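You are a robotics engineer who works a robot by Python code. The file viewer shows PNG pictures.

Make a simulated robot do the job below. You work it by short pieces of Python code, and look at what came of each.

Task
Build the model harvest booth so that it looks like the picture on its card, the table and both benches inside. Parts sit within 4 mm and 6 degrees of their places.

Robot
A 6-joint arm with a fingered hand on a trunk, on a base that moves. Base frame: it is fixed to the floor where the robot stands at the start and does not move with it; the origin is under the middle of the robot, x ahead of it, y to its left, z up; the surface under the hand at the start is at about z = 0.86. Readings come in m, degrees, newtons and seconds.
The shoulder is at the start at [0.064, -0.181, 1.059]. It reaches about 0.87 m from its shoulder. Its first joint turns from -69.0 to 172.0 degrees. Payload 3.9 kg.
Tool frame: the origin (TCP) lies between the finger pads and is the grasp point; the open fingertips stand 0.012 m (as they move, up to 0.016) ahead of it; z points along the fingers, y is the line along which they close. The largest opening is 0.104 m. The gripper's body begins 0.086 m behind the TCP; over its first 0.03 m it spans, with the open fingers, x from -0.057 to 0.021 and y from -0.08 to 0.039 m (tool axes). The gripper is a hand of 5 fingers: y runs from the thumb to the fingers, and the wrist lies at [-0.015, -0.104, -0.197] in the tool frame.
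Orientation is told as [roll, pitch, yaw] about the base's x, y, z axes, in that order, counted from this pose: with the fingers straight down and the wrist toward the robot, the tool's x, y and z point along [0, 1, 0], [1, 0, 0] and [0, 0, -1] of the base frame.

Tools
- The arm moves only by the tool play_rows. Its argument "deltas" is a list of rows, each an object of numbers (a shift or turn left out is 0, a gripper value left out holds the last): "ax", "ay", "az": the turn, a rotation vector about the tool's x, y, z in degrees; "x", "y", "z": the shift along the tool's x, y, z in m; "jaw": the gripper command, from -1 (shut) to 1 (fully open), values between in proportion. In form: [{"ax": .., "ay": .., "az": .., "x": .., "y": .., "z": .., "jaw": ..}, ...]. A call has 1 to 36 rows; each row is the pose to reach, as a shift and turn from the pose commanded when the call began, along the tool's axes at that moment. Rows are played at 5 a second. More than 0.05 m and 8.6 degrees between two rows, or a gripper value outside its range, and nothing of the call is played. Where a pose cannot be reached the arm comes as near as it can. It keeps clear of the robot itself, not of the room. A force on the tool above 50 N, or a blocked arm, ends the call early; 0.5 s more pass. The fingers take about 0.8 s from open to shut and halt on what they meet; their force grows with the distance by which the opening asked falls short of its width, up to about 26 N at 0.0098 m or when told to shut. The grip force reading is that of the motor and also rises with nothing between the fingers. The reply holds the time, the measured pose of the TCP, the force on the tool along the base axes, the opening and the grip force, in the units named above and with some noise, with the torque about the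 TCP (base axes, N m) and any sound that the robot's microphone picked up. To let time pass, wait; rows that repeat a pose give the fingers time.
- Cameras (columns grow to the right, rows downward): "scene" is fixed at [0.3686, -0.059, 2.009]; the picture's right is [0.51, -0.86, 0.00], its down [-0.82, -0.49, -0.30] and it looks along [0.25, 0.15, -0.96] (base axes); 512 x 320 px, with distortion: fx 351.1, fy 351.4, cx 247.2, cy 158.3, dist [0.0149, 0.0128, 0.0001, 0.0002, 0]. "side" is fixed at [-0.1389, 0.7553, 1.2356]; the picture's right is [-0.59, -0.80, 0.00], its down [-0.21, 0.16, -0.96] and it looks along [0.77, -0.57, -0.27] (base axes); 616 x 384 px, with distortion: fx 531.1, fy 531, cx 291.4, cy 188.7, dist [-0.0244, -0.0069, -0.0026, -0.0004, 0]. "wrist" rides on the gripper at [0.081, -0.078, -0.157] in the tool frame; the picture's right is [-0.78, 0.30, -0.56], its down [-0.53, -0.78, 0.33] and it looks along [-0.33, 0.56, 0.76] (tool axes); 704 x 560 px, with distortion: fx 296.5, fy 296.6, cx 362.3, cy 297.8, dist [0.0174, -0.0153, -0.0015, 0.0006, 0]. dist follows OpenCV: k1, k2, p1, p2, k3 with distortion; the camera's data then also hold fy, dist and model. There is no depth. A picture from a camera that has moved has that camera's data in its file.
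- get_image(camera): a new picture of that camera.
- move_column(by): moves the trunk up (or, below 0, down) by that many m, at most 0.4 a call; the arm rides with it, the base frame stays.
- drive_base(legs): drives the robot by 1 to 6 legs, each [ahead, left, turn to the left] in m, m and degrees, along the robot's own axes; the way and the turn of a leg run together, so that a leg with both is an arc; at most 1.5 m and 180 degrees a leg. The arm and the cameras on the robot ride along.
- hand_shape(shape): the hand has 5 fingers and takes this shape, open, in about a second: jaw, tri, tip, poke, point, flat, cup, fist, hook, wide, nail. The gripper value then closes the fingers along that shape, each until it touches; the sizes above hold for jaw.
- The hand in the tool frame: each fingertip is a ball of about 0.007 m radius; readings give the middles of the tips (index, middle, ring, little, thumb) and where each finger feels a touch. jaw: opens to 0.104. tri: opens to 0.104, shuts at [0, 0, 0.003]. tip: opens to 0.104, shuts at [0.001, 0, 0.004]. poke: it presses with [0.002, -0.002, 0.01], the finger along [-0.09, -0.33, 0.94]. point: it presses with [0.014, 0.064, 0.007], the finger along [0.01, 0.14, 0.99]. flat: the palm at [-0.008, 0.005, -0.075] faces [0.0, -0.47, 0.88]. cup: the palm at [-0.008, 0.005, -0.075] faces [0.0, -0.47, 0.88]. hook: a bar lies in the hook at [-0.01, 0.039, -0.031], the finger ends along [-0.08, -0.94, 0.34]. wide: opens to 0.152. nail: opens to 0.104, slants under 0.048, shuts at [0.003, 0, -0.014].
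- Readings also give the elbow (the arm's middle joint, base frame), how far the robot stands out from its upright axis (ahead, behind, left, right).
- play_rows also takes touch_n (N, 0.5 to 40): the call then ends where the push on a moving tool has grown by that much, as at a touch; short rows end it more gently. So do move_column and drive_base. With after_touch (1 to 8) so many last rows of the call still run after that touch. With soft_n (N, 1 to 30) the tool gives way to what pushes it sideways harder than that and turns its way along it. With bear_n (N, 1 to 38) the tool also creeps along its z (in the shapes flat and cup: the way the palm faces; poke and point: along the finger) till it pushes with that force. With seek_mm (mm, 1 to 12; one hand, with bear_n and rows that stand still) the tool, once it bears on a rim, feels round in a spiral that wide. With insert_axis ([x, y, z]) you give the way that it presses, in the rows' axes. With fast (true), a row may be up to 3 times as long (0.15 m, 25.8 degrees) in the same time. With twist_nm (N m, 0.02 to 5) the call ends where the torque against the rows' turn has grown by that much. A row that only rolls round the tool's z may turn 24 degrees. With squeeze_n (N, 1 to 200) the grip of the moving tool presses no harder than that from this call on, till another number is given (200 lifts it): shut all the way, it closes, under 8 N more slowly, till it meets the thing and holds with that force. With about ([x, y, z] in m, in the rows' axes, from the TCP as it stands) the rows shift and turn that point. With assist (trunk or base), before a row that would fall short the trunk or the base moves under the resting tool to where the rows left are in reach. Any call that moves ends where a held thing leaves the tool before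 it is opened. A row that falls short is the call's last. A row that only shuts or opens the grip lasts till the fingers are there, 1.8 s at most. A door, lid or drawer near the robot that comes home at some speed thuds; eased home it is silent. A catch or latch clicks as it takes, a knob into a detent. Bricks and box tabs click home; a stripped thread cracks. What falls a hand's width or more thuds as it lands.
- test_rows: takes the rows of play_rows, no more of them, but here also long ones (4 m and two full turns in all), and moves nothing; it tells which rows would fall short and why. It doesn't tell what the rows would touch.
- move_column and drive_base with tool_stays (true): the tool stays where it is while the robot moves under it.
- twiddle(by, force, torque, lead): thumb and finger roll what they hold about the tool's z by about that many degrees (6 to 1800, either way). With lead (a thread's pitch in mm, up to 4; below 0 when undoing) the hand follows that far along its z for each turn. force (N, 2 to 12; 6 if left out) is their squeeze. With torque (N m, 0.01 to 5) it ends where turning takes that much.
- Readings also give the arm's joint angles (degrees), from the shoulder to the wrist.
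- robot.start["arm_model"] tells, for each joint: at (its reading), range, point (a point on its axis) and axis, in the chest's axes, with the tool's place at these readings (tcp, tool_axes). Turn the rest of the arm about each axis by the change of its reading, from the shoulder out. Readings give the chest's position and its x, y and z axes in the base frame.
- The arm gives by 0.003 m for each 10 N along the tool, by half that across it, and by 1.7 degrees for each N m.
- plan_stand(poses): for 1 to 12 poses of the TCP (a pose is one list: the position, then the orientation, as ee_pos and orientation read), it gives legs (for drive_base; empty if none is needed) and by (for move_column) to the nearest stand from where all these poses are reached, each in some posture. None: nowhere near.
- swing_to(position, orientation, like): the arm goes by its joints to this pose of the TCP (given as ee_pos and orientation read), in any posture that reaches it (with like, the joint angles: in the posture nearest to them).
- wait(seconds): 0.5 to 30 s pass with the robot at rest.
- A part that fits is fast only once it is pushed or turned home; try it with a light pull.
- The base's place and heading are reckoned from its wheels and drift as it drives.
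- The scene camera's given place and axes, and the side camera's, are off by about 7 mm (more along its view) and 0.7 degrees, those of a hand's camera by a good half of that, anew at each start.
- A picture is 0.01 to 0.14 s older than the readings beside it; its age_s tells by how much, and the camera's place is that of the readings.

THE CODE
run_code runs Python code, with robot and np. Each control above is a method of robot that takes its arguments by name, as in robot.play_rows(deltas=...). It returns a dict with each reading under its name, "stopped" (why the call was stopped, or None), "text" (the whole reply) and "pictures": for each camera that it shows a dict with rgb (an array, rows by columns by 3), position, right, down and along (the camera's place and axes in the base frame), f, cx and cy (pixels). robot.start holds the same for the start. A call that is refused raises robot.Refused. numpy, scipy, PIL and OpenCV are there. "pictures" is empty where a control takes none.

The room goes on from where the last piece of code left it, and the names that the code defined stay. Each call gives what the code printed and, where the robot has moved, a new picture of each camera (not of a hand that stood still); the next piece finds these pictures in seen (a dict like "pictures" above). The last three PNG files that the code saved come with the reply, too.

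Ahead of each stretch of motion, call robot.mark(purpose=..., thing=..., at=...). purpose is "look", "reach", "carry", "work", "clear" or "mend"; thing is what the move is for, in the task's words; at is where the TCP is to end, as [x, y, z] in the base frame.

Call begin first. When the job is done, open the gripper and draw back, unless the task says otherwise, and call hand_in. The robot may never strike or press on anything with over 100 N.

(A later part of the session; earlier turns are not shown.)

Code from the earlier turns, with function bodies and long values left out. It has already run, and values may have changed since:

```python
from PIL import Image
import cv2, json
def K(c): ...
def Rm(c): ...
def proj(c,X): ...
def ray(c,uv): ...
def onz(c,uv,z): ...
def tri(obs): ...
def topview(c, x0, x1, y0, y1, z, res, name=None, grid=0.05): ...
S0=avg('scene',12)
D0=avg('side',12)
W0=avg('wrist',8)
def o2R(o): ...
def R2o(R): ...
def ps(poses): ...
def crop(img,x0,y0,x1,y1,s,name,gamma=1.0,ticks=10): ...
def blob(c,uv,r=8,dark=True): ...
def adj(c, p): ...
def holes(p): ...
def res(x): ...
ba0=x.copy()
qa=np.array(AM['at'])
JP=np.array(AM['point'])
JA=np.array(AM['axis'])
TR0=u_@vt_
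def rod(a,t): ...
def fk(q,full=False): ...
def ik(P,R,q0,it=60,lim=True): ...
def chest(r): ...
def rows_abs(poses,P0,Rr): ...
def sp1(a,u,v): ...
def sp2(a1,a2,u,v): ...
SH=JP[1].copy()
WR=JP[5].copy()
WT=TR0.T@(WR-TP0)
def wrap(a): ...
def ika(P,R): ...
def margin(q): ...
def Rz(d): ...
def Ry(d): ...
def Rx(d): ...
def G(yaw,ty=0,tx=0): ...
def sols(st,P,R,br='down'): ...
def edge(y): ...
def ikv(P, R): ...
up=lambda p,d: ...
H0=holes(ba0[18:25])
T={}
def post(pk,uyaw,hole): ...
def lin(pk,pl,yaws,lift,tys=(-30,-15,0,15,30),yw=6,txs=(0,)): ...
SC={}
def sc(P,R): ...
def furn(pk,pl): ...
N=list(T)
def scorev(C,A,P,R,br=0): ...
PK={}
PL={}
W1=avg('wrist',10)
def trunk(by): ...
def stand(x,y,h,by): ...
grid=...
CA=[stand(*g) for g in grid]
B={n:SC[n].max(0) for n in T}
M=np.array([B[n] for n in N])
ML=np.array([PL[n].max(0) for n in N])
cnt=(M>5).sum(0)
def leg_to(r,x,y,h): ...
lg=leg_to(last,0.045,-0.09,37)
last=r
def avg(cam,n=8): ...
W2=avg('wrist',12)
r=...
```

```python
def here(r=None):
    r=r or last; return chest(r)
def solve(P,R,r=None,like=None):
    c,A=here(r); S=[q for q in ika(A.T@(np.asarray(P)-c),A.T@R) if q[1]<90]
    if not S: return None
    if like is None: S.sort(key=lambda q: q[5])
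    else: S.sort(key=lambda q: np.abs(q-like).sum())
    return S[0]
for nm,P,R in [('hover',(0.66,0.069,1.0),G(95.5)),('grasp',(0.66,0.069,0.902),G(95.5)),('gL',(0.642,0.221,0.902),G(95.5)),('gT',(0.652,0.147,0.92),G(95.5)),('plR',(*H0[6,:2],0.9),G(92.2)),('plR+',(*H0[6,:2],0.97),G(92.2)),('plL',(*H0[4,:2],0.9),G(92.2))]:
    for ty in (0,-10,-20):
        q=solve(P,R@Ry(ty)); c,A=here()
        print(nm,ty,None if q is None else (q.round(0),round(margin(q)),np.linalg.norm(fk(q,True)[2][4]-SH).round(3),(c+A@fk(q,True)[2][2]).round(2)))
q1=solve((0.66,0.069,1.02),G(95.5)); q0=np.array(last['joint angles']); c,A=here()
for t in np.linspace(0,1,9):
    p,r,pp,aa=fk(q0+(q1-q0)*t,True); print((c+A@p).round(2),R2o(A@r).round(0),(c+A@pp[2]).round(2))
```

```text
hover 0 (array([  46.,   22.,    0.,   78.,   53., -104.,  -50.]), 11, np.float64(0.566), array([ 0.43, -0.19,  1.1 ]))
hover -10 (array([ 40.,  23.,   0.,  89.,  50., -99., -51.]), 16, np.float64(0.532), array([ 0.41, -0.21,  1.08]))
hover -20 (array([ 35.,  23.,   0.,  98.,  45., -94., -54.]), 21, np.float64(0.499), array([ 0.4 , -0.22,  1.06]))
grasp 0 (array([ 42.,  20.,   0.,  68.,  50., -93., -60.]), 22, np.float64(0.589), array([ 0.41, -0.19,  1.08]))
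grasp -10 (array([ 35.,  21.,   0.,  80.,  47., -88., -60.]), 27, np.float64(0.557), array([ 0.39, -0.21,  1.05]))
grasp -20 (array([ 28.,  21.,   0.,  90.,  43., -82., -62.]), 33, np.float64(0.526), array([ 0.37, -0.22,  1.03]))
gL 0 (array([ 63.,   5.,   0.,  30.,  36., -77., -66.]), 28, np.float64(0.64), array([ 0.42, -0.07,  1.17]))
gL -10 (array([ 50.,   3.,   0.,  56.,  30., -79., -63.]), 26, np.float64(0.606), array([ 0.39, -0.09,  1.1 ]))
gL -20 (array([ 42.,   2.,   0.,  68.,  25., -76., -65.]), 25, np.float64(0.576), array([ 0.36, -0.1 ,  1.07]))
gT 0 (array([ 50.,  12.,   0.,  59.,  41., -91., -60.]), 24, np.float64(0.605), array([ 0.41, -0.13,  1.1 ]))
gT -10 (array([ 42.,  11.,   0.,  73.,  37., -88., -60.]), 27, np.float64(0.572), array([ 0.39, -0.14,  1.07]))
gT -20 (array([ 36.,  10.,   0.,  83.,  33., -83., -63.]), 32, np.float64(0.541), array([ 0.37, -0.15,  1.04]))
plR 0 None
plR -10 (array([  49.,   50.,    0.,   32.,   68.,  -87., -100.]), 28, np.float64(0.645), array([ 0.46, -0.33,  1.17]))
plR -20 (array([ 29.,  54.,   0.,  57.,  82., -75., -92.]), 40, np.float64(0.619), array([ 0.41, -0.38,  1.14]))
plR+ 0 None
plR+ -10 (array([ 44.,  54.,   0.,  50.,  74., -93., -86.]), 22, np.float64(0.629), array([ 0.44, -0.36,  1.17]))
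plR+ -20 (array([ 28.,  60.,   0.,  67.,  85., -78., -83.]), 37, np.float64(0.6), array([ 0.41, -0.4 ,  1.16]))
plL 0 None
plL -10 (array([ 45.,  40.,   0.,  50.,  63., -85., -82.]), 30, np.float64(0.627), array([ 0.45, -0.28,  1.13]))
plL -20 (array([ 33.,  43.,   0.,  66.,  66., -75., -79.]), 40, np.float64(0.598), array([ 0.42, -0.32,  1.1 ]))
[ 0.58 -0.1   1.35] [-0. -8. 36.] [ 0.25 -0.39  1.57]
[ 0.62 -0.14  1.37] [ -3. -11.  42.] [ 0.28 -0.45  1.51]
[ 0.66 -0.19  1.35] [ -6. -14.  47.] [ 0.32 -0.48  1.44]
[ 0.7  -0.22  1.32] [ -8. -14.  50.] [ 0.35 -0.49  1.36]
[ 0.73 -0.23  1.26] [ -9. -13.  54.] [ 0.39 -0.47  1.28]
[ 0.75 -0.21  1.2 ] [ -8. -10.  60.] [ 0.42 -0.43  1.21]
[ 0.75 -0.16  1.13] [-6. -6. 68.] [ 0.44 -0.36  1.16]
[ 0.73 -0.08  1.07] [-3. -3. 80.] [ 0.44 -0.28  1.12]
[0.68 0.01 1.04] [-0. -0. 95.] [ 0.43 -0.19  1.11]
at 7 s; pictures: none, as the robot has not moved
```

```python
OFF=float((WR-JP[4])@JA[5]); W5=WR-OFF*JA[5]
print(OFF,np.linalg.norm(np.cross(W5-JP[4],JA[4])),np.linalg.norm(W5-JP[3]))
def rodv(a,t):
    Kx=np.array([[0,-a[2],a[1]],[a[2],0,-a[0]],[-a[1],a[0],0]]); return np.eye(3)+np.sin(t)[:,None,None]*Kx+(1-np.cos(t))[:,None,None]*(Kx@Kx)
def s1(a,u,v):
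    up=u-np.outer(u@a,a); vp=v-np.outer(v@a,a); return np.arctan2(np.cross(up,vp)@a,(up*vp).sum(1))
def s2(a1,a2,u,v,sg):
    c=a1@a2; al=(c*(u@a2)-v@a1)/(c*c-1); be=(c*(v@a1)-u@a2)/(c*c-1); cr=np.cross(a1,a2)
    g2=((u*u).sum(1)-al*al-be*be-2*al*be*c)/(cr@cr); ok=g2>=0; g=sg*np.sqrt(np.maximum(g2,0))
    z=np.outer(al,a1)+np.outer(be,a2)+np.outer(g,cr); return s1(a1,z,v),s1(a2,u,z),ok
def ikv(P,R,sg=1,sg2=1,its=7):
    n=len(P); wr=P+R@WT-SH; a=JA[3]; u=W5-JP[3]; v=SH-JP[3]; up_=u-a*(a@u); vp=v-a*(a@v)
    t0=np.arctan2(a@np.cross(up_,vp),up_@vp); a6=np.zeros((n,3))
    for it in range(its):
        w=wr-OFF*a6; d=np.linalg.norm(w,axis=1); d2=d*d-(a@(u-v))**2
        cc=(up_@up_+vp@vp-d2)/(2*np.linalg.norm(up_)*np.linalg.norm(vp)); ok=np.abs(cc)<=1; t4=t0-np.arccos(np.clip(cc,-1,1))
        Q4=rodv(a,t4); w1=Q4@u+JP[3]-SH; ww=w*(np.linalg.norm(w1,axis=1)/d)[:,None]
        t1,t2,ok2=s2(JA[0],JA[1],w1,ww,sg); Q12=rodv(JA[0],t1)@rodv(JA[1],t2); Q=Q12@Q4
        Gm=np.transpose(Q,(0,2,1))@R@TR0.T
        t5,t6,ok3=s2(JA[4],JA[5],np.tile(JA[6],(n,1)),Gm@JA[6],sg2)
        Q5=rodv(JA[4],t5); a6n=Q@Q5@JA[5]; err=np.linalg.norm(a6n-a6,axis=1); a6=a6n
    H=np.transpose(Q5@rodv(JA[5],t6),(0,2,1))@Gm; t7=s1(JA[6],np.tile(JA[5],(n,1)),H@JA[5])
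    q=wrap(qa+np.degrees(np.stack([t1,t2,0*t1,t4,t5,t6,t7],1))); q[:,0]+=360*(q[:,0]<-100)
    return q,ok&ok2&ok3&(err<0.03),SH+Q12@(JP[3]-SH),d
DMAX=max(np.linalg.norm(rod(JA[3],t)@(W5-JP[3])+JP[3]-SH) for t in np.linspace(-3,1,400)); print(DMAX)
def solve(P,R,r=None,fl=1,st=None):
    c,A=st or here(r); Pl=A.T@(np.asarray(P)-c); Rl=A.T@R
    q,ok,el,d=ikv(Pl[None],Rl[None],1,fl,12)
    if not ok[0]: return None
    q,n=ik(Pl,Rl,q[0],lim=False); return q
def info(P,R,fl=1,st=None):
    q=solve(P,R,fl=fl,st=st); c,A=st or here()
    if q is None: return None
    p,r,pp,aa=fk(q,True)
    return 'q %s m %d slack %.3f elbow %s'%(q.round(0),margin(q),DMAX-np.linalg.norm(pp[4]-OFF*aa[4]-SH),(c+A@pp[2]).round(2))
for nm,P,R in [('hover',(0.66,0.069,1.0),G(95.5)),('grasp',(0.66,0.069,0.902),G(95.5)),('gL',(0.642,0.221,0.902),G(95.5)),('gT',(0.652,0.147,0.92),G(95.5)),('plR',(*H0[6,:2],0.9),G(92.2)),('plR+',(*H0[6,:2],0.97),G(92.2)),('plL',(*H0[4,:2],0.9),G(92.2))]:
    for ty in (0,-15):
        print(nm,ty,info(P,R@Ry(ty),1),'|',info(P,R@Ry(ty),-1))
```

```text
0.06177688511578148 3.183452724336603e-05 0.3045053923811486
0.6368092202826039
hover 0 q [  47.   13.    0.   75.   44. -101.  -50.] m 14 slack 0.098 elbow [ 0.41 -0.14  1.09] | q [  49.   23.    0.   56. -129.   92.  113.] m 22 slack 0.048 elbow [ 0.44 -0.19  1.11]
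hover -15 q [ 38.  11.   0.  90.  35. -95. -55.] m 20 slack 0.146 elbow [ 0.38 -0.15  1.05] | q [  39.   24.    0.   73. -132.   85.  113.] m 30 slack 0.091 elbow [ 0.41 -0.21  1.07]
grasp 0 q [ 42.  12.   0.  65.  42. -89. -59.] m 25 slack 0.070 elbow [ 0.39 -0.14  1.07] | q [  44.   21.    0.   45. -129.   81.  104.] m 34 slack 0.028 elbow [ 0.42 -0.19  1.09]
grasp -15 q [ 32.  10.   0.  81.  34. -82. -62.] m 32 slack 0.117 elbow [ 0.35 -0.16  1.03] | q [  34.   21.    0.   64. -132.   73.  104.] m 32 slack 0.067 elbow [ 0.39 -0.21  1.05]
gL 0 None | None
gL -15 q [ 47.  -7.   0.  55.  19. -70. -62.] m 16 slack 0.046 elbow [ 0.35 -0.05  1.09] | q [  49.    5.    0.   42. -147.   63.  105.] m 16 slack 0.024 elbow [ 0.39 -0.1   1.09]
gT 0 q [ 51.   3.   0.  54.  34. -85. -58.] m 26 slack 0.045 elbow [ 0.39 -0.09  1.1 ] | q [  53.   13.    0.   36. -137.   77.  106.] m 27 slack 0.015 elbow [ 0.42 -0.13  1.12]
gT -15 q [ 40.   0.   0.  72.  25. -80. -61.] m 23 slack 0.089 elbow [ 0.35 -0.09  1.05] | q [  41.   13.    0.   58. -141.   72.  107.] m 22 slack 0.054 elbow [ 0.39 -0.15  1.07]
plR 0 None | None
plR -15 q [ 36.  48.   0.  50.  73. -79. -92.] m 36 slack 0.036 elbow [ 0.43 -0.34  1.13] | None
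plR+ 0 None | None
plR+ -15 q [ 35.  53.   0.  61.  77. -84. -82.] m 31 slack 0.060 elbow [ 0.43 -0.36  1.14] | q [  40.   54.    0.   32. -103.   82.   73.] m 30 slack 0.011 elbow [ 0.44 -0.36  1.16]
plL 0 None | None
plL -15 q [ 38.  35.   0.  59.  59. -77. -78.] m 37 slack 0.056 elbow [ 0.43 -0.27  1.09] | q [  42.   39.    0.   33. -112.   71.   78.] m 31 slack 0.012 elbow [ 0.44 -0.29  1.12]
at 7 s; pictures: none, as the robot has not moved
```

```python
Ph=np.array([0.645,0.066,0.99]); Rh=G(95.5,-15)
q1=solve(Ph,Rh); q0=np.array(last['joint angles']); c,A=here()
print(q1)
for t in np.linspace(0,1,13):
    p,r,pp,aa=fk(q0+(q1-q0)*t,True); P=c+A@p; R=A@r
    print(P.round(3),R2o(R).round(0),(c+A@pp[2]).round(2),'tips',(P+R@[0,0.066,0.01]).round(3),(P+R@[0,-0.066,0.01]).round(3))
```

```text
[ 34.9435  10.6326   0.      93.7903  34.9825 -95.0601 -53.9574]
[ 0.584 -0.096  1.353] [-0. -8. 36.] [ 0.25 -0.39  1.57] tips [ 0.638 -0.056  1.352] [ 0.533 -0.134  1.334]
[ 0.608 -0.121  1.349] [ -3. -10.  42.] [ 0.28 -0.43  1.53] tips [ 0.658 -0.076  1.35 ] [ 0.562 -0.164  1.329]
[ 0.634 -0.144  1.338] [ -6. -11.  48.] [ 0.31 -0.46  1.48] tips [ 0.68  -0.095  1.34 ] [ 0.592 -0.191  1.315]
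[ 0.66  -0.163  1.317] [ -9. -12.  52.] [ 0.33 -0.48  1.43] tips [ 0.702 -0.111  1.322] [ 0.623 -0.213  1.293]
[ 0.685 -0.177  1.289] [-11. -13.  56.] [ 0.36 -0.49  1.37] tips [ 0.723 -0.122  1.294] [ 0.652 -0.229  1.264]
[ 0.707 -0.182  1.253] [-14. -13.  60.] [ 0.38 -0.48  1.31] tips [ 0.742 -0.126  1.258] [ 0.677 -0.237  1.229]
[ 0.724 -0.178  1.211] [-16. -12.  63.] [ 0.4  -0.46  1.25] tips [ 0.756 -0.12   1.216] [ 0.698 -0.235  1.188]
[ 0.734 -0.163  1.166] [-17. -11.  67.] [ 0.41 -0.43  1.19] tips [ 0.764 -0.103  1.169] [ 0.712 -0.222  1.144]
[ 0.737 -0.136  1.12 ] [-18.  -9.  70.] [ 0.41 -0.39  1.14] tips [ 0.762 -0.074  1.121] [ 0.719 -0.197  1.1  ]
[ 0.73  -0.098  1.076] [-18.  -7.  75.] [ 0.41 -0.34  1.1 ] tips [ 0.75  -0.034  1.075] [ 0.716 -0.161  1.059]
[ 0.713 -0.05   1.038] [-17.  -4.  81.] [ 0.4  -0.28  1.07] tips [0.727 0.015 1.034] [ 0.705 -0.114  1.024]
[0.684 0.006 1.009] [-16.  -2.  87.] [ 0.39 -0.22  1.05] tips [0.69  0.072 1.002] [ 0.684 -0.06   0.997]
[0.645 0.066 0.99 ] [-15.  -0.  96.] [ 0.36 -0.16  1.04] tips [0.641 0.132 0.98 ] [0.654 0.001 0.98 ]
at 7 s; pictures: none, as the robot has not moved
```

```python
Ph=np.array([0.645,0.066,1.0]); q1=solve(Ph,Rh)
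robot.mark(purpose="reach",thing="bench",at=[0.66,0.07,0.902])
r=robot.swing_to(position=Ph.tolist(),orientation=R2o(Rh).tolist(),like=q1.tolist()); print(r['text']); last=r
CMD=[Ph.copy(),Rh.copy()]
W3=avg('wrist',12); W3['read']=last
```

```text
clock: 13.4
ee_pos: [0.6466, 0.0655, 0.9994]
orientation: [-15.0, -0.2, 95.5]
ft_force: [0.1, -0.3, 0.4]
torque: [-0.01, 0.02, 0.03]
gripper_width: 0.1022
grasp_force: 0.1
shape: tri
fingertips: [[0.0084, 0.0582, 0.0023], [-0.0092, 0.0589, 0.0041], [-0.0248, -0.0083, -0.0553], [-0.0371, -0.0077, -0.0611], [-0.0001, -0.06, 0.002]]
joint angles: [35.3, 10.8, 0.0, 95.6, 35.2, -96.6, -52.8]
elbow: [0.3656, -0.1581, 1.0446]
trunk travel left (down, up): [-0.395, 0.062]
robot x, y, heading: [0.0432, -0.0892, 36.6]
stands out: [0.628, 0.3, 0.285, 0.349]
chest position: [0.025, -0.1098, 1.2912]
chest axes: [[0.804, 0.5945, -0.0127], [-0.5946, 0.804, 0.0024], [0.0116, 0.0056, 0.9999]]
at 13 s; pictures: scene, wrist, side
```

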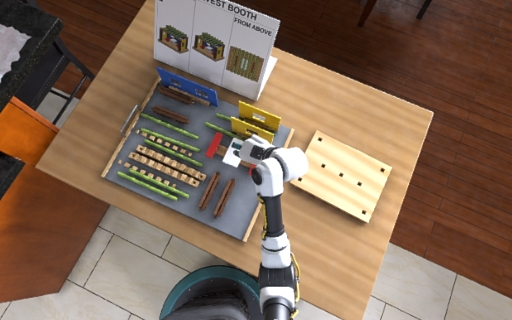

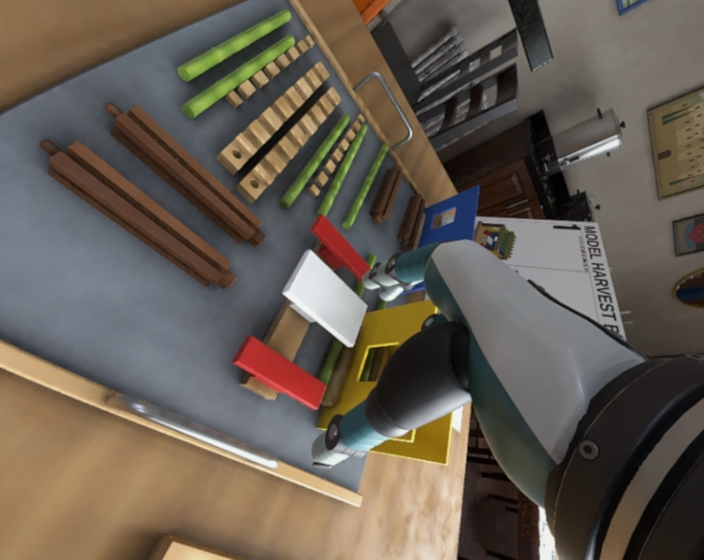

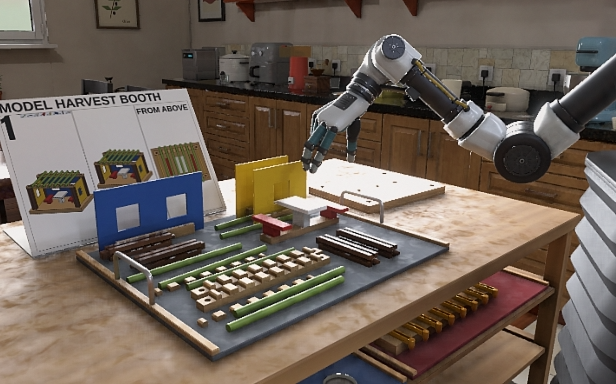

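```python
crop(W3['rgb'],220,200,400,420,6,'a.png',0.8)
crop(W3['rgb'],25,90,285,300,5,'b.png',0.6)
crop(W3['rgb'],210,0,440,260,5,'c.png',0.65)
```

```text
at 13 s; pictures: a.png, b.png, c.png
```

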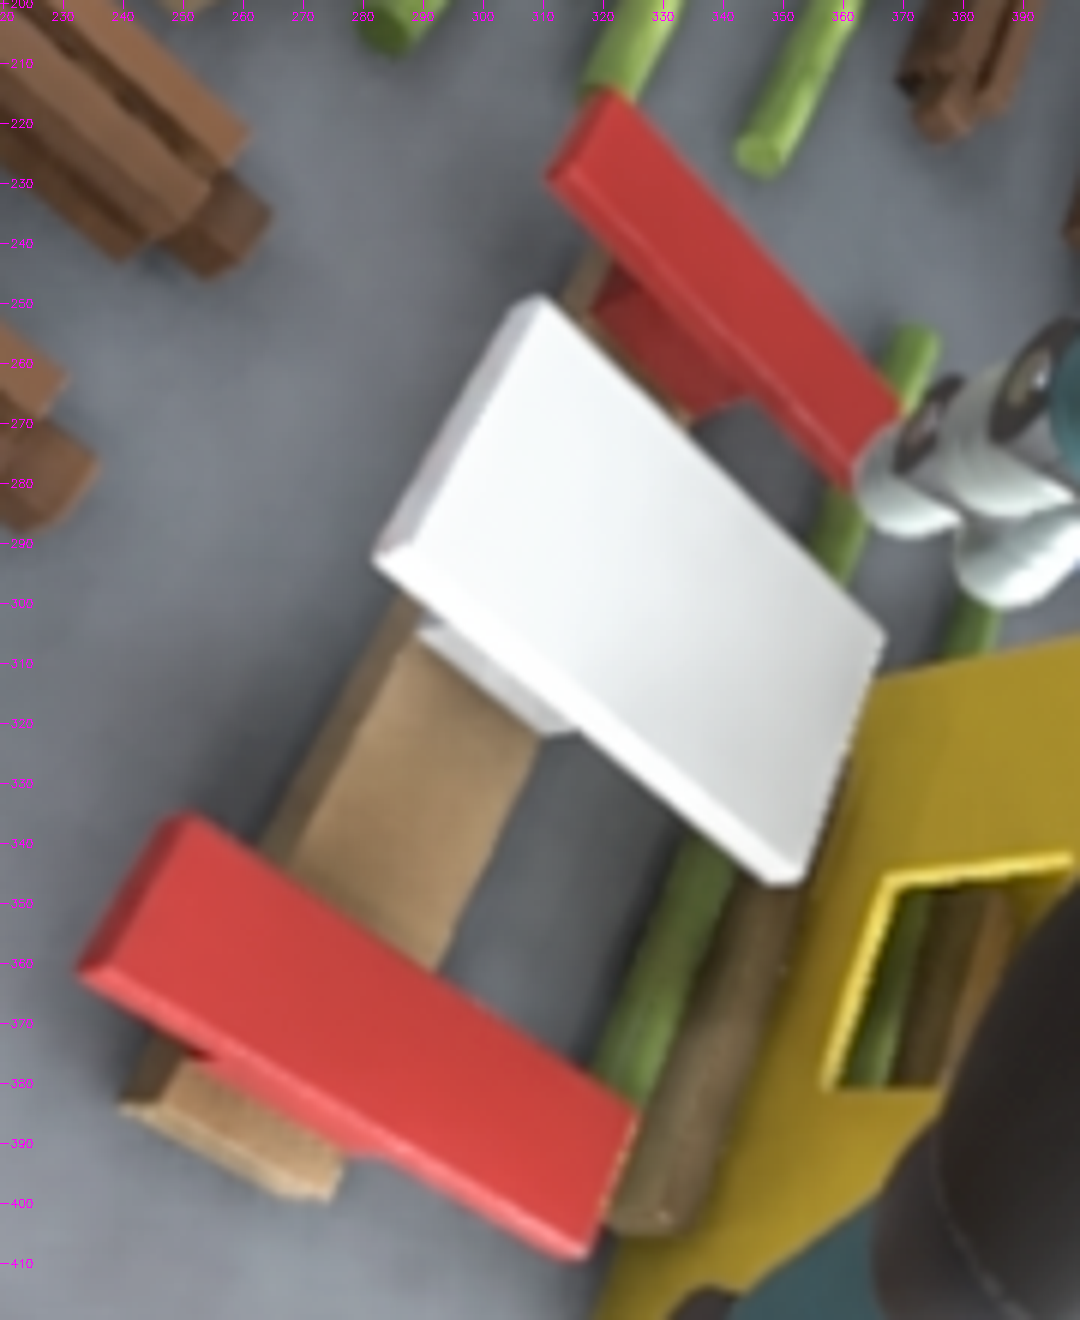

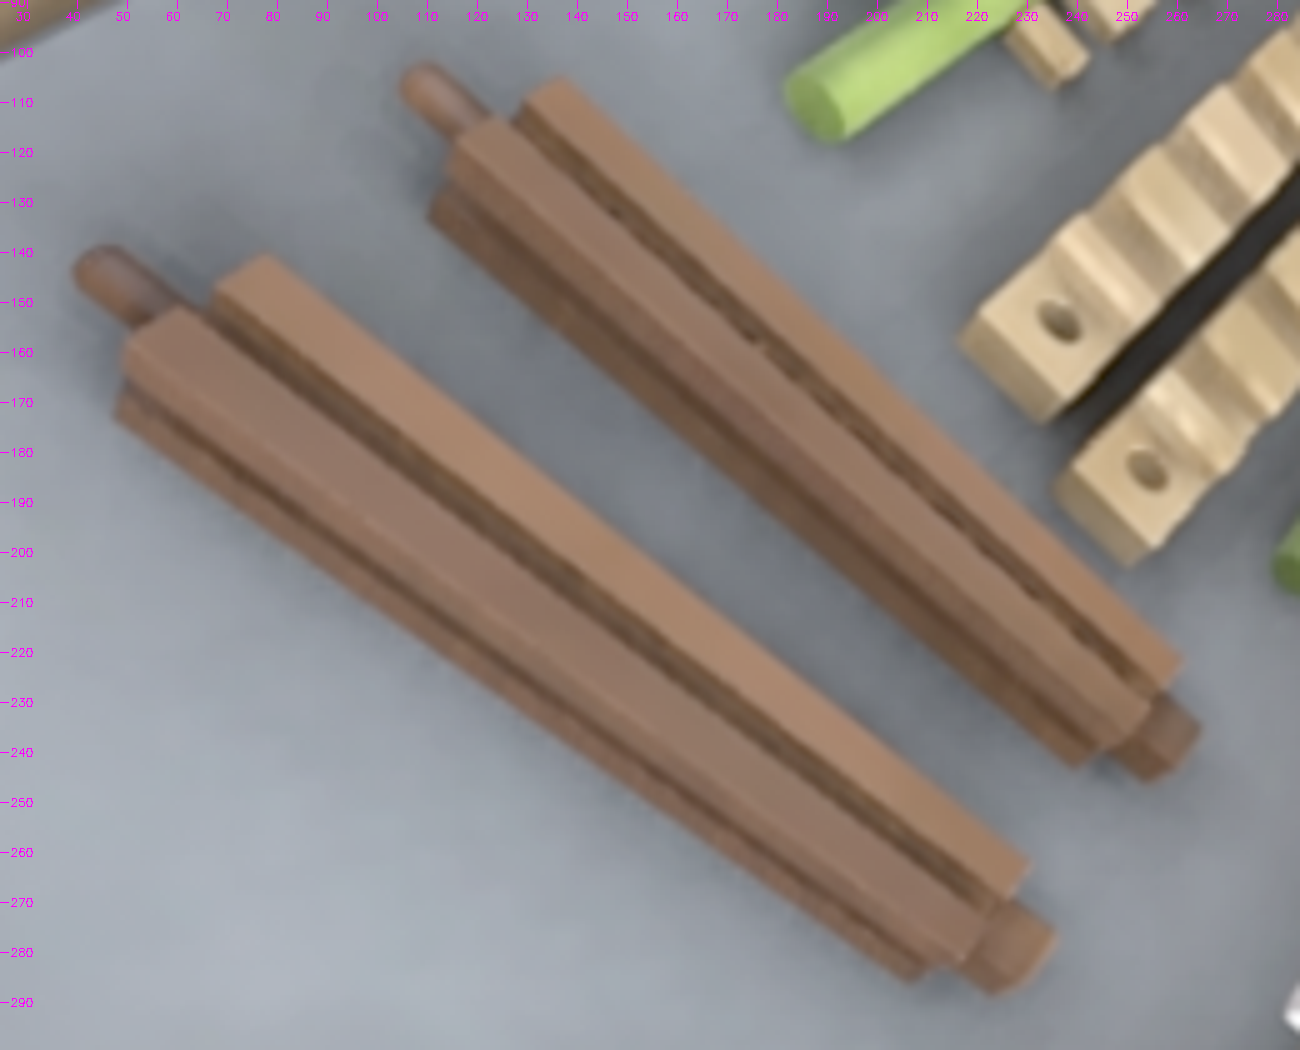

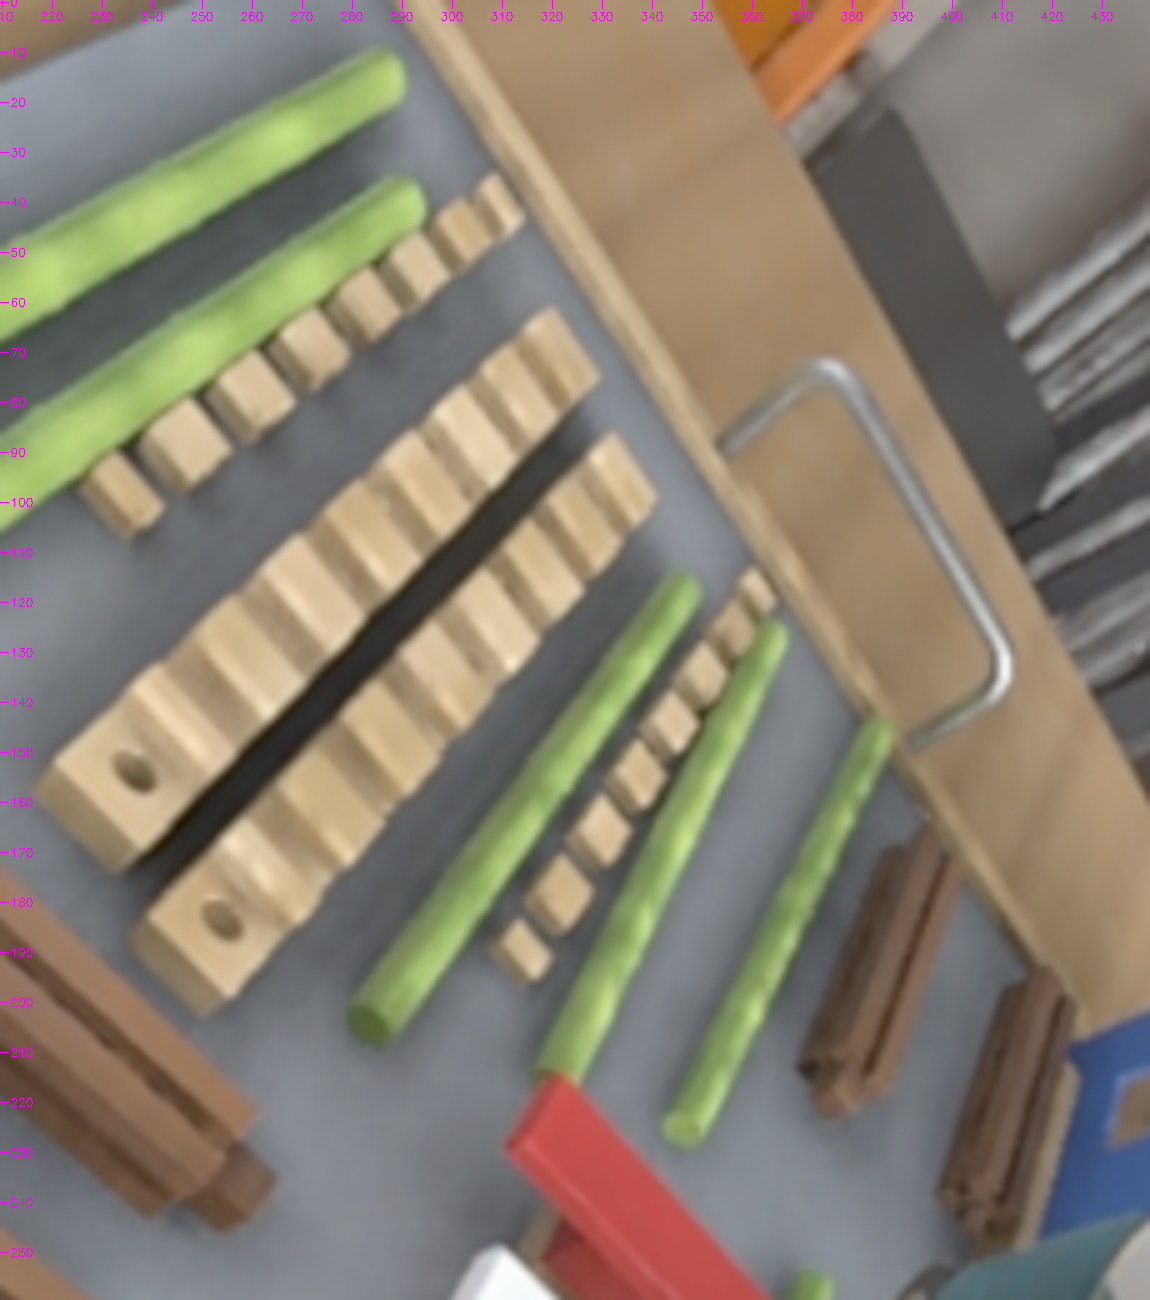

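```python
from scipy.ndimage import map_coordinates, gaussian_filter
Q=dict(zt=0.864,zp=0.8765,tp=0.02,pa=0.08,pb=0.115,pm=0.066,pL=0.14,pW=0.105,hh=0.006,zr=0.878,
 bL=0.045,bW=0.012,bH=0.027,bT=0.006,bpL=0.018,bpW=0.007,tL=0.045,tW=0.025,tH=0.044,tT=0.006,tpL=0.018,tpW=0.008,ten=0.0055,tenL=0.010,
 sL=0.06,sW=0.012,sG=0.003,sD=0.006,sTen=0.0055,sTenL=0.012,pinR=0.004,pinL=0.014,
 mL=0.128,mW=0.012,mH=0.012,mT=0.006,mP=0.03,mN=0.007,mE=0.105,mR=0.0045,
 wH=0.118,wT=0.002,wB=0.108,wY=0.073,oR=0.005,oL=0.11)
def prims(t,Q):
    if t=='plate':
        P=[('box',(0,0,-Q['tp']/2),(Q['pW'],Q['pL'],Q['tp']/2))]
        for x,y in [(-Q['pa'],Q['pb']),(Q['pa'],Q['pb']),(Q['pa'],-Q['pb']),(-Q['pa'],-Q['pb']),(0,Q['pm']),(0,0),(0,-Q['pm'])]: P.append(('rect',(x,y,0),(Q['hh'],Q['hh'],0)))
        return P
    if t in('bench','table'):
        k=t[0]; H,Tt=Q[k+'H'],Q[k+'T']
        return [('box',(0,0,H-Tt/2),(Q[k+'L'],Q[k+'W'],Tt/2)),('box',(0,0,(H-Tt)/2),(Q[k+'pL'],Q[k+'pW'],(H-Tt)/2)),('box',(0,0,-Q['tenL']/2),(Q['ten'],Q['ten'],Q['tenL']/2))]
    if t=='post':   # z up along the post, origin at the shoulder above the tenon
        L,W,g=Q['sL'],Q['sW'],Q['sG']; c=(W+g)/2; h=(W-g)/2
        P=[('box',(sx*c,sy*c,L),(h,h,L)) for sx in(1,-1) for sy in(1,-1)]
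        P+=[('occ',(0,0,L),(W-Q['sD'],W-Q['sD'],L)),('box',(0,0,-Q['sTenL']/2),(Q['sTen'],Q['sTen'],Q['sTenL']/2)),('cylz',(0,0,2*L+Q['pinL']/2),(Q['pinR'],Q['pinR'],Q['pinL']/2))]
        return P
    if t=='beam':   # long along y, origin at the underside
        H,Tt,p,n=Q['mH'],Q['mT'],Q['mP'],Q['mN']
        P=[('box',(0,0,H/2),(Q['mW'],Q['mL'],H/2))]
        for i in range(6): P.append(('box',(0,(i-2.5)*p,H+Tt/2),(Q['mW'],p/2-n,Tt/2)))
        for s in(1,-1):
            a,b=3*p+n,Q['mE']; P.append(('box',(0,s*(a+b)/2,H+Tt/2),(Q['mW'],(b-a)/2,Tt/2)))
        for s in(1,-1): P.append(('disc',(0,s*Q['pb'],H),(Q['mR'],Q['mR'],0)))
        return P
    if t in('blue','yel'): return [('box',(0,0,Q['wH']/2),(Q['wT'],Q['wB'] if t=='blue' else Q['wY'],Q['wH']/2))]
    if t=='pole': return [('cyly',(0,0,0),(Q['oR'],Q['oL'],Q['oR']))]
OB={}
def addobj(n,t,x,y,yaw,zf,Rl=np.eye(3)):
    # planar object: zf(Q) gives its height, Rl its fixed tilt
    OB[n]=dict(t=t,zf=zf,Rl=Rl); Q[n+'.x']=x;Q[n+'.y']=y;Q[n+'.a']=np.radians(yaw)
    for k in('z','rx','ry'): Q[n+'.'+k]=0.
def rz(a): c,s=np.cos(a),np.sin(a); return np.array([[c,-s,0],[s,c,0],[0,0,1.]])
def rv(v):
    v=np.asarray(v,float); n=np.linalg.norm(v); return np.eye(3) if n<1e-12 else rod(v/n,n)
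def opose(n,Q):
    o=OB[n]; return rv([Q[n+'.rx'],Q[n+'.ry'],0])@rz(Q[n+'.a'])@o['Rl'],np.array([Q[n+'.x'],Q[n+'.y'],o['zf'](Q)+Q[n+'.z']])
for k in ('W','S','D'):
    for i in range(6): Q['%s%d'%(k,i)]=0.
for i in range(6): Q['S%d'%i]=ba0[i]; Q['D%d'%i]=ba0[6+i]
VW={}
def addview(n,c,kind,ep=None,tips=None):
    VW[n]=dict(c=c,kind=kind,ep=ep,tips=tips); VW[n]['g']=gaussian_filter(c['rgb'].astype(np.float32),(0.6,0.6,0))
    if kind=='W':
        for i in range(6): Q['%s:%d'%(n,i)]=0.
        for k in 'xya': Q.setdefault('E%d%s'%(ep,k),0.)
        VW[n]['mask']=handmask(c,tips)
CPT=np.array([0.0810,-0.0775,-0.1572]); CRT=Rm(dict(right=[-0.7767,0.2957,-0.5561],down=[-0.5343,-0.7769,0.3332],along=[-0.3335,0.5559,0.7614]))
def toolcam(c):
    d=dict(c); d['position']=CPT; d['right'],d['down'],d['along']=CRT; return d
def handmask(c,tips):
    m=np.zeros(c['rgb'].shape[:2],np.uint8); tc=toolcam(c)
    cv2.fillPoly(m,[np.array([(420,255),(442,234),(478,234),(562,290),(647,348),(704,348),(704,560),(550,560),(540,512),(495,468),(460,408),(430,312)])],1)
    def hull(cs):
        p=np.array([(u+r*np.cos(t),v+r*np.sin(t)) for (u,v),r in cs for t in np.arange(0,6.28,.3)]); cv2.fillConvexPoly(m,cv2.convexHull(p.astype(np.int32)),1)
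    if tips is not None:
        U=proj(tc,np.array(tips))
        for i in range(2): hull([(U[i],15),((435,268),26),((U[i]+(435,262))/2+(-5,-8),20)])
        hull([(U[4],17),((435,358),46)])
    return m
def camW(n,Q):
    v=VW[n]; c=v['c']; k=v['kind']; p=np.array([Q['%s%d'%(k,i)] for i in range(6)])
    if k!='W': return adj(c,p)
    R=Rm(c); pos=c['position']+R.T@p[:3]; R=rv(p[3:]).T@R
    e=np.array([Q['%s:%d'%(n,i)] for i in range(6)]); pos=pos+e[:3]; R=R@rv(e[3:]).T
    ep=v['ep']; Z=rz(Q['E%da'%ep]); o=np.array([0.7,0,0]); pos=o+Z@(pos-o)+[Q['E%dx'%ep],Q['E%dy'%ep],0]; R=R@Z.T
    d=dict(c); d['position']=pos; d['right'],d['down'],d['along']=R; return d
def occluded(C,X,objs,Q):
    occ=np.zeros(len(X),bool)
    for n in objs:
        R,t=opose(n,Q); Cl=(C-t)@R; Xl=(X-t)@R; D=Xl-Cl; D[np.abs(D)<1e-12]=1e-12
        for k,c,h in prims(OB[n]['t'],Q):
            if k in('rect','disc'): continue
            h=np.array(h)-0.0002
            if k[:3]=='cyl': h=h*np.where(h==h.min(),0.68,1)
            t1=(np.array(c)-h-Cl)/D; t2=(np.array(c)+h-Cl)/D
            tn=np.minimum(t1,t2).max(1); tf=np.maximum(t1,t2).min(1); occ|=(tn<tf)&(tn<1)&(tf>0)
    return occ
def samples(n,cam,Q,step=4,only=None):
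    R,t=opose(n,Q); Cl=(cam['position']-t)@R; out=[]
    for pi,(k,c,h) in enumerate(prims(OB[n]['t'],Q)):
        if k=='occ' or (only is not None and pi not in only): continue
        c=np.array(c,float);h=np.array(h,float); segs=[]
        if k in('box','rect'):
            for ax in range(3 if k=='box' else 2):
                o1,o2=[(1,2),(0,2),(0,1)][ax]
                for a in(1,-1):
                    for b in((1,-1) if k=='box' else (1,)):
                        v1=a*(Cl[o1]-c[o1])>h[o1]; v2=b*(Cl[o2]-c[o2])>h[o2]
                        if k=='box' and not(v1 or v2): continue
                        A=np.zeros(3);A[o1]=a;A[o2]=b;B_=A.copy();A[ax]=-1;B_[ax]=1; segs.append((A,B_,k=='rect' or v1!=v2))
        elif k[:3]=='cyl':
            ax='xyz'.index(k[3]); e=np.eye(3)[ax]; v=Cl-c; v[ax]=0; dd=np.linalg.norm(v); v/=dd; w=np.cross(e,v); sn=h.min()/dd
            for s in(1,-1):
                m=s*w*np.sqrt(1-sn*sn)+v*sn; segs.append((m-e,m+e,True))
            for s in(1,-1):
                vis=s*(Cl[ax]-c[ax])>h[ax]
                for a in np.arange(-60,60,40):
                    f=lambda a:(-1 if vis else 1)*(v*np.cos(np.radians(a))+w*np.sin(np.radians(a)))+s*e
                    segs.append((f(a+10),f(a+30),True))
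        elif k=='disc':
            for a in np.arange(0,6.28,0.52): segs.append((np.array([np.cos(a-.05),np.sin(a-.05),0]),np.array([np.cos(a+.05),np.sin(a+.05),0]),True))
        for A,B_,sil in segs:
            U=proj(cam,np.array([c+h*A,c+h*B_])@R.T+t)
            if U.min()<-3000: continue
            L=np.linalg.norm(U[1]-U[0]); m=int(min(max(1,(L-3)/step),60)); mg=min(0.5,2/max(L,1e-6))
            for u in (np.linspace(mg,1-mg,m) if m>1 else [0.5]): out.append((pi,*(A+(B_-A)*u),*(B_-A),sil))
    return np.array(out).reshape(-1,8)
def opts(n,Q,S):
    R,t=opose(n,Q); P=prims(OB[n]['t'],Q); c=np.array([p[1] for p in P],float); h=np.array([p[2] for p in P],float); i=S[:,0].astype(int)
    return (c[i]+h[i]*S[:,1:4])@R.T+t,(h[i]*S[:,4:7])@R.T
def measure(vn,n,Q,objs,rad=3,thr=4,step=4,silonly=False,only=None):
    cam=camW(vn,Q); S=samples(n,cam,Q,step,only)
    if silonly: S=S[S[:,7]>0]
    if not len(S): return None
    X,Tn=opts(n,Q,S); U=proj(cam,X); Tn/=np.linalg.norm(Tn,axis=1,keepdims=True); d=proj(cam,X+1e-4*Tn)-U; d/=np.linalg.norm(d,axis=1,keepdims=True)+1e-12; Nn=np.c_[-d[:,1],d[:,0]]
    g=VW[vn]['g']; Hh,Ww=g.shape[:2]; ok=(U[:,0]>5)&(U[:,0]<Ww-6)&(U[:,1]>5)&(U[:,1]<Hh-6)
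    ok&=~occluded(cam['position'],X,objs,Q)
    if 'mask' in VW[vn]: ok&=VW[vn]['mask'][np.clip(U[:,1],0,Hh-1).astype(int),np.clip(U[:,0],0,Ww-1).astype(int)]==0
    S,U,Nn,d=S[ok],U[ok],Nn[ok],d[ok]
    if not len(S): return None
    s=np.arange(-rad-.75,rad+.76,0.25); pr=0
    for o in(-1,0,1):
        Pp=U[:,None]+Nn[:,None]*s[None,:,None]+o*d[:,None]
        pr=pr+np.stack([map_coordinates(g[...,k],[Pp[...,1],Pp[...,0]],order=1,mode='nearest') for k in range(3)],-1)/3
    gr=np.linalg.norm(pr[:,4:]-pr[:,:-4],axis=2); s2_=s[2:-2]; gr=gaussian_filter(gr,(0,1.2),mode='nearest')
    pk=(gr[:,1:-1]>=gr[:,:-2])&(gr[:,1:-1]>gr[:,2:]); scv=np.where(pk,gr[:,1:-1]*np.exp(-0.5*(s2_[1:-1]/(0.8*rad))**2),0); j=scv.argmax(1)+1; ii=np.arange(len(j))
    a,b,c_=gr[ii,j-1],gr[ii,j],gr[ii,j+1]; off=s2_[j]+0.25*np.clip(0.5*(a-c_)/(a-2*b+c_-1e-9),-1,1); ok=(scv.max(1)>0)&(b>thr)
    if not ok.any(): return None
    return dict(v=vn,o=n,S=S[ok],U=(U+Nn*off[:,None])[ok],N=Nn[ok],w=(np.minimum(b/15,1)*np.where(S[:,7]>0,1,0.5))[ok])
def eres(MS,Q):
    C={v:camW(v,Q) for v in {m['v'] for m in MS}}
    return [((proj(C[m['v']],opts(m['o'],Q,m['S'])[0])-m['U'])*m['N']).sum(1) for m in MS]
def fit(MS,free,Q,extra=None,sig=0.5,verbose=True,pri0=None):
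    ks=list(free); x0=np.array([Q[k] for k in ks]); sg=np.array([free[k][1] if isinstance(free[k],tuple) else free[k] for k in ks])
    mu=np.array([free[k][0] if isinstance(free[k],tuple) else Q[k] for k in ks]); W=np.concatenate([m['w'] for m in MS])/sig if MS else np.zeros(0)
    def f(x):
        q=dict(Q); q.update(zip(ks,x)); return (np.concatenate(eres(MS,q)) if MS else np.zeros(0)),(extra(q) if extra else np.zeros(0))
    x=x0.copy()
    for it in range(6):
        e,ex=f(x)
        if it in(0,2):
            J=[f(x+1e-6*np.eye(len(x))[i]) for i in range(len(x))]; Je=np.array([(a-e)/1e-6 for a,b in J]).T; Jx=np.array([(b-ex)/1e-6 for a,b in J]).T
        w=W/np.sqrt(1+(e/sig)**2); wx=1/np.sqrt(1+(ex/2.5)**2)
        A=np.r_[Je*w[:,None],Jx*wx[:,None],np.diag(1/sg)]; b=np.r_[e*w,ex*wx,(x-mu)/sg]
        x=x-np.linalg.lstsq(A,b,rcond=None)[0]
    Q.update(zip(ks,map(float,x))); sd=np.sqrt(np.diag(np.linalg.inv(A.T@A)))
    e,ex=f(x)
    if verbose: print('n',len(e),'med|e|',np.median(np.abs(e)).round(3) if len(e) else None,'extra rms',np.sqrt((ex**2).mean()).round(2) if len(ex) else None)
    return dict(zip(ks,sd))
def show(vn,objs,box,s,name,gamma=0.75,MS=None,occ=None):
    x0,y0,x1,y1=box; cam=camW(vn,Q); im=crop(cam['rgb'],x0,y0,x1,y1,s,None,gamma,20 if s<6 else 10)
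    for n in objs:
        S=samples(n,cam,Q,1.5)
        if not len(S): continue
        X,_=opts(n,Q,S); ok=~occluded(cam['position'],X,occ or objs,Q)
        for u,v in proj(cam,X[ok]): cv2.circle(im,(int((u-x0+.5)*s),int((v-y0+.5)*s)),1,(0,255,255),-1)
    Image.fromarray(im).save(name)
addview('S0',S0,'S'); addview('D0',D0,'D')
addview('W0',W0,'W',0,robot.start['fingertips']); addview('W1',W1,'W',0,W1['read']['fingertips'])
addview('W2',W2,'W',1,W2['read']['fingertips']); addview('W3',W3,'W',1,W3['read']['fingertips'])
addobj('plate','plate',0.7734,-0.191,2.2,lambda Q:Q['zp'])
addobj('benchR','bench',0.659,0.069,5.5,lambda Q:Q['zr']); addobj('benchL','bench',0.642,0.223,5.5,lambda Q:Q['zr']); addobj('table','table',0.651,0.147,5.5,lambda Q:Q['zr'])
lie=Ry(-90)   # post z -> -x
addobj('post1','post',0.568,0.108,5.5,lambda Q:Q['zt']+Q['sW'],lie); addobj('post2','post',0.563,0.165,5.5,lambda Q:Q['zt']+Q['sW'],lie)
addobj('postB','post',0.673,0.363,-83,lambda Q:Q['zt']+Q['sW'],lie); addobj('postA','post',0.730,0.503,97,lambda Q:Q['zt']+Q['sW'],lie)
addobj('beam1','beam',0.521,0.322,5.1,lambda Q:Q['zt']); addobj('beam2','beam',0.489,0.33,5.8,lambda Q:Q['zt'])
addobj('blue','blue',0.768,0.402,6.7,lambda Q:Q['zt']); addobj('yelN','yel',0.737,0.134,6.1,lambda Q:Q['zt']); addobj('yelF','yel',0.797,0.14,6.1,lambda Q:Q['zt'])
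show('W2',list(OB),(0,120,390,540),3,'a.png'); show('W3',list(OB),(20,40,490,470),3,'b.png'); show('S0',list(OB),(95,55,400,250),4,'c.png')
```

```text
at 13 s; pictures: a.png, b.png, c.png
```

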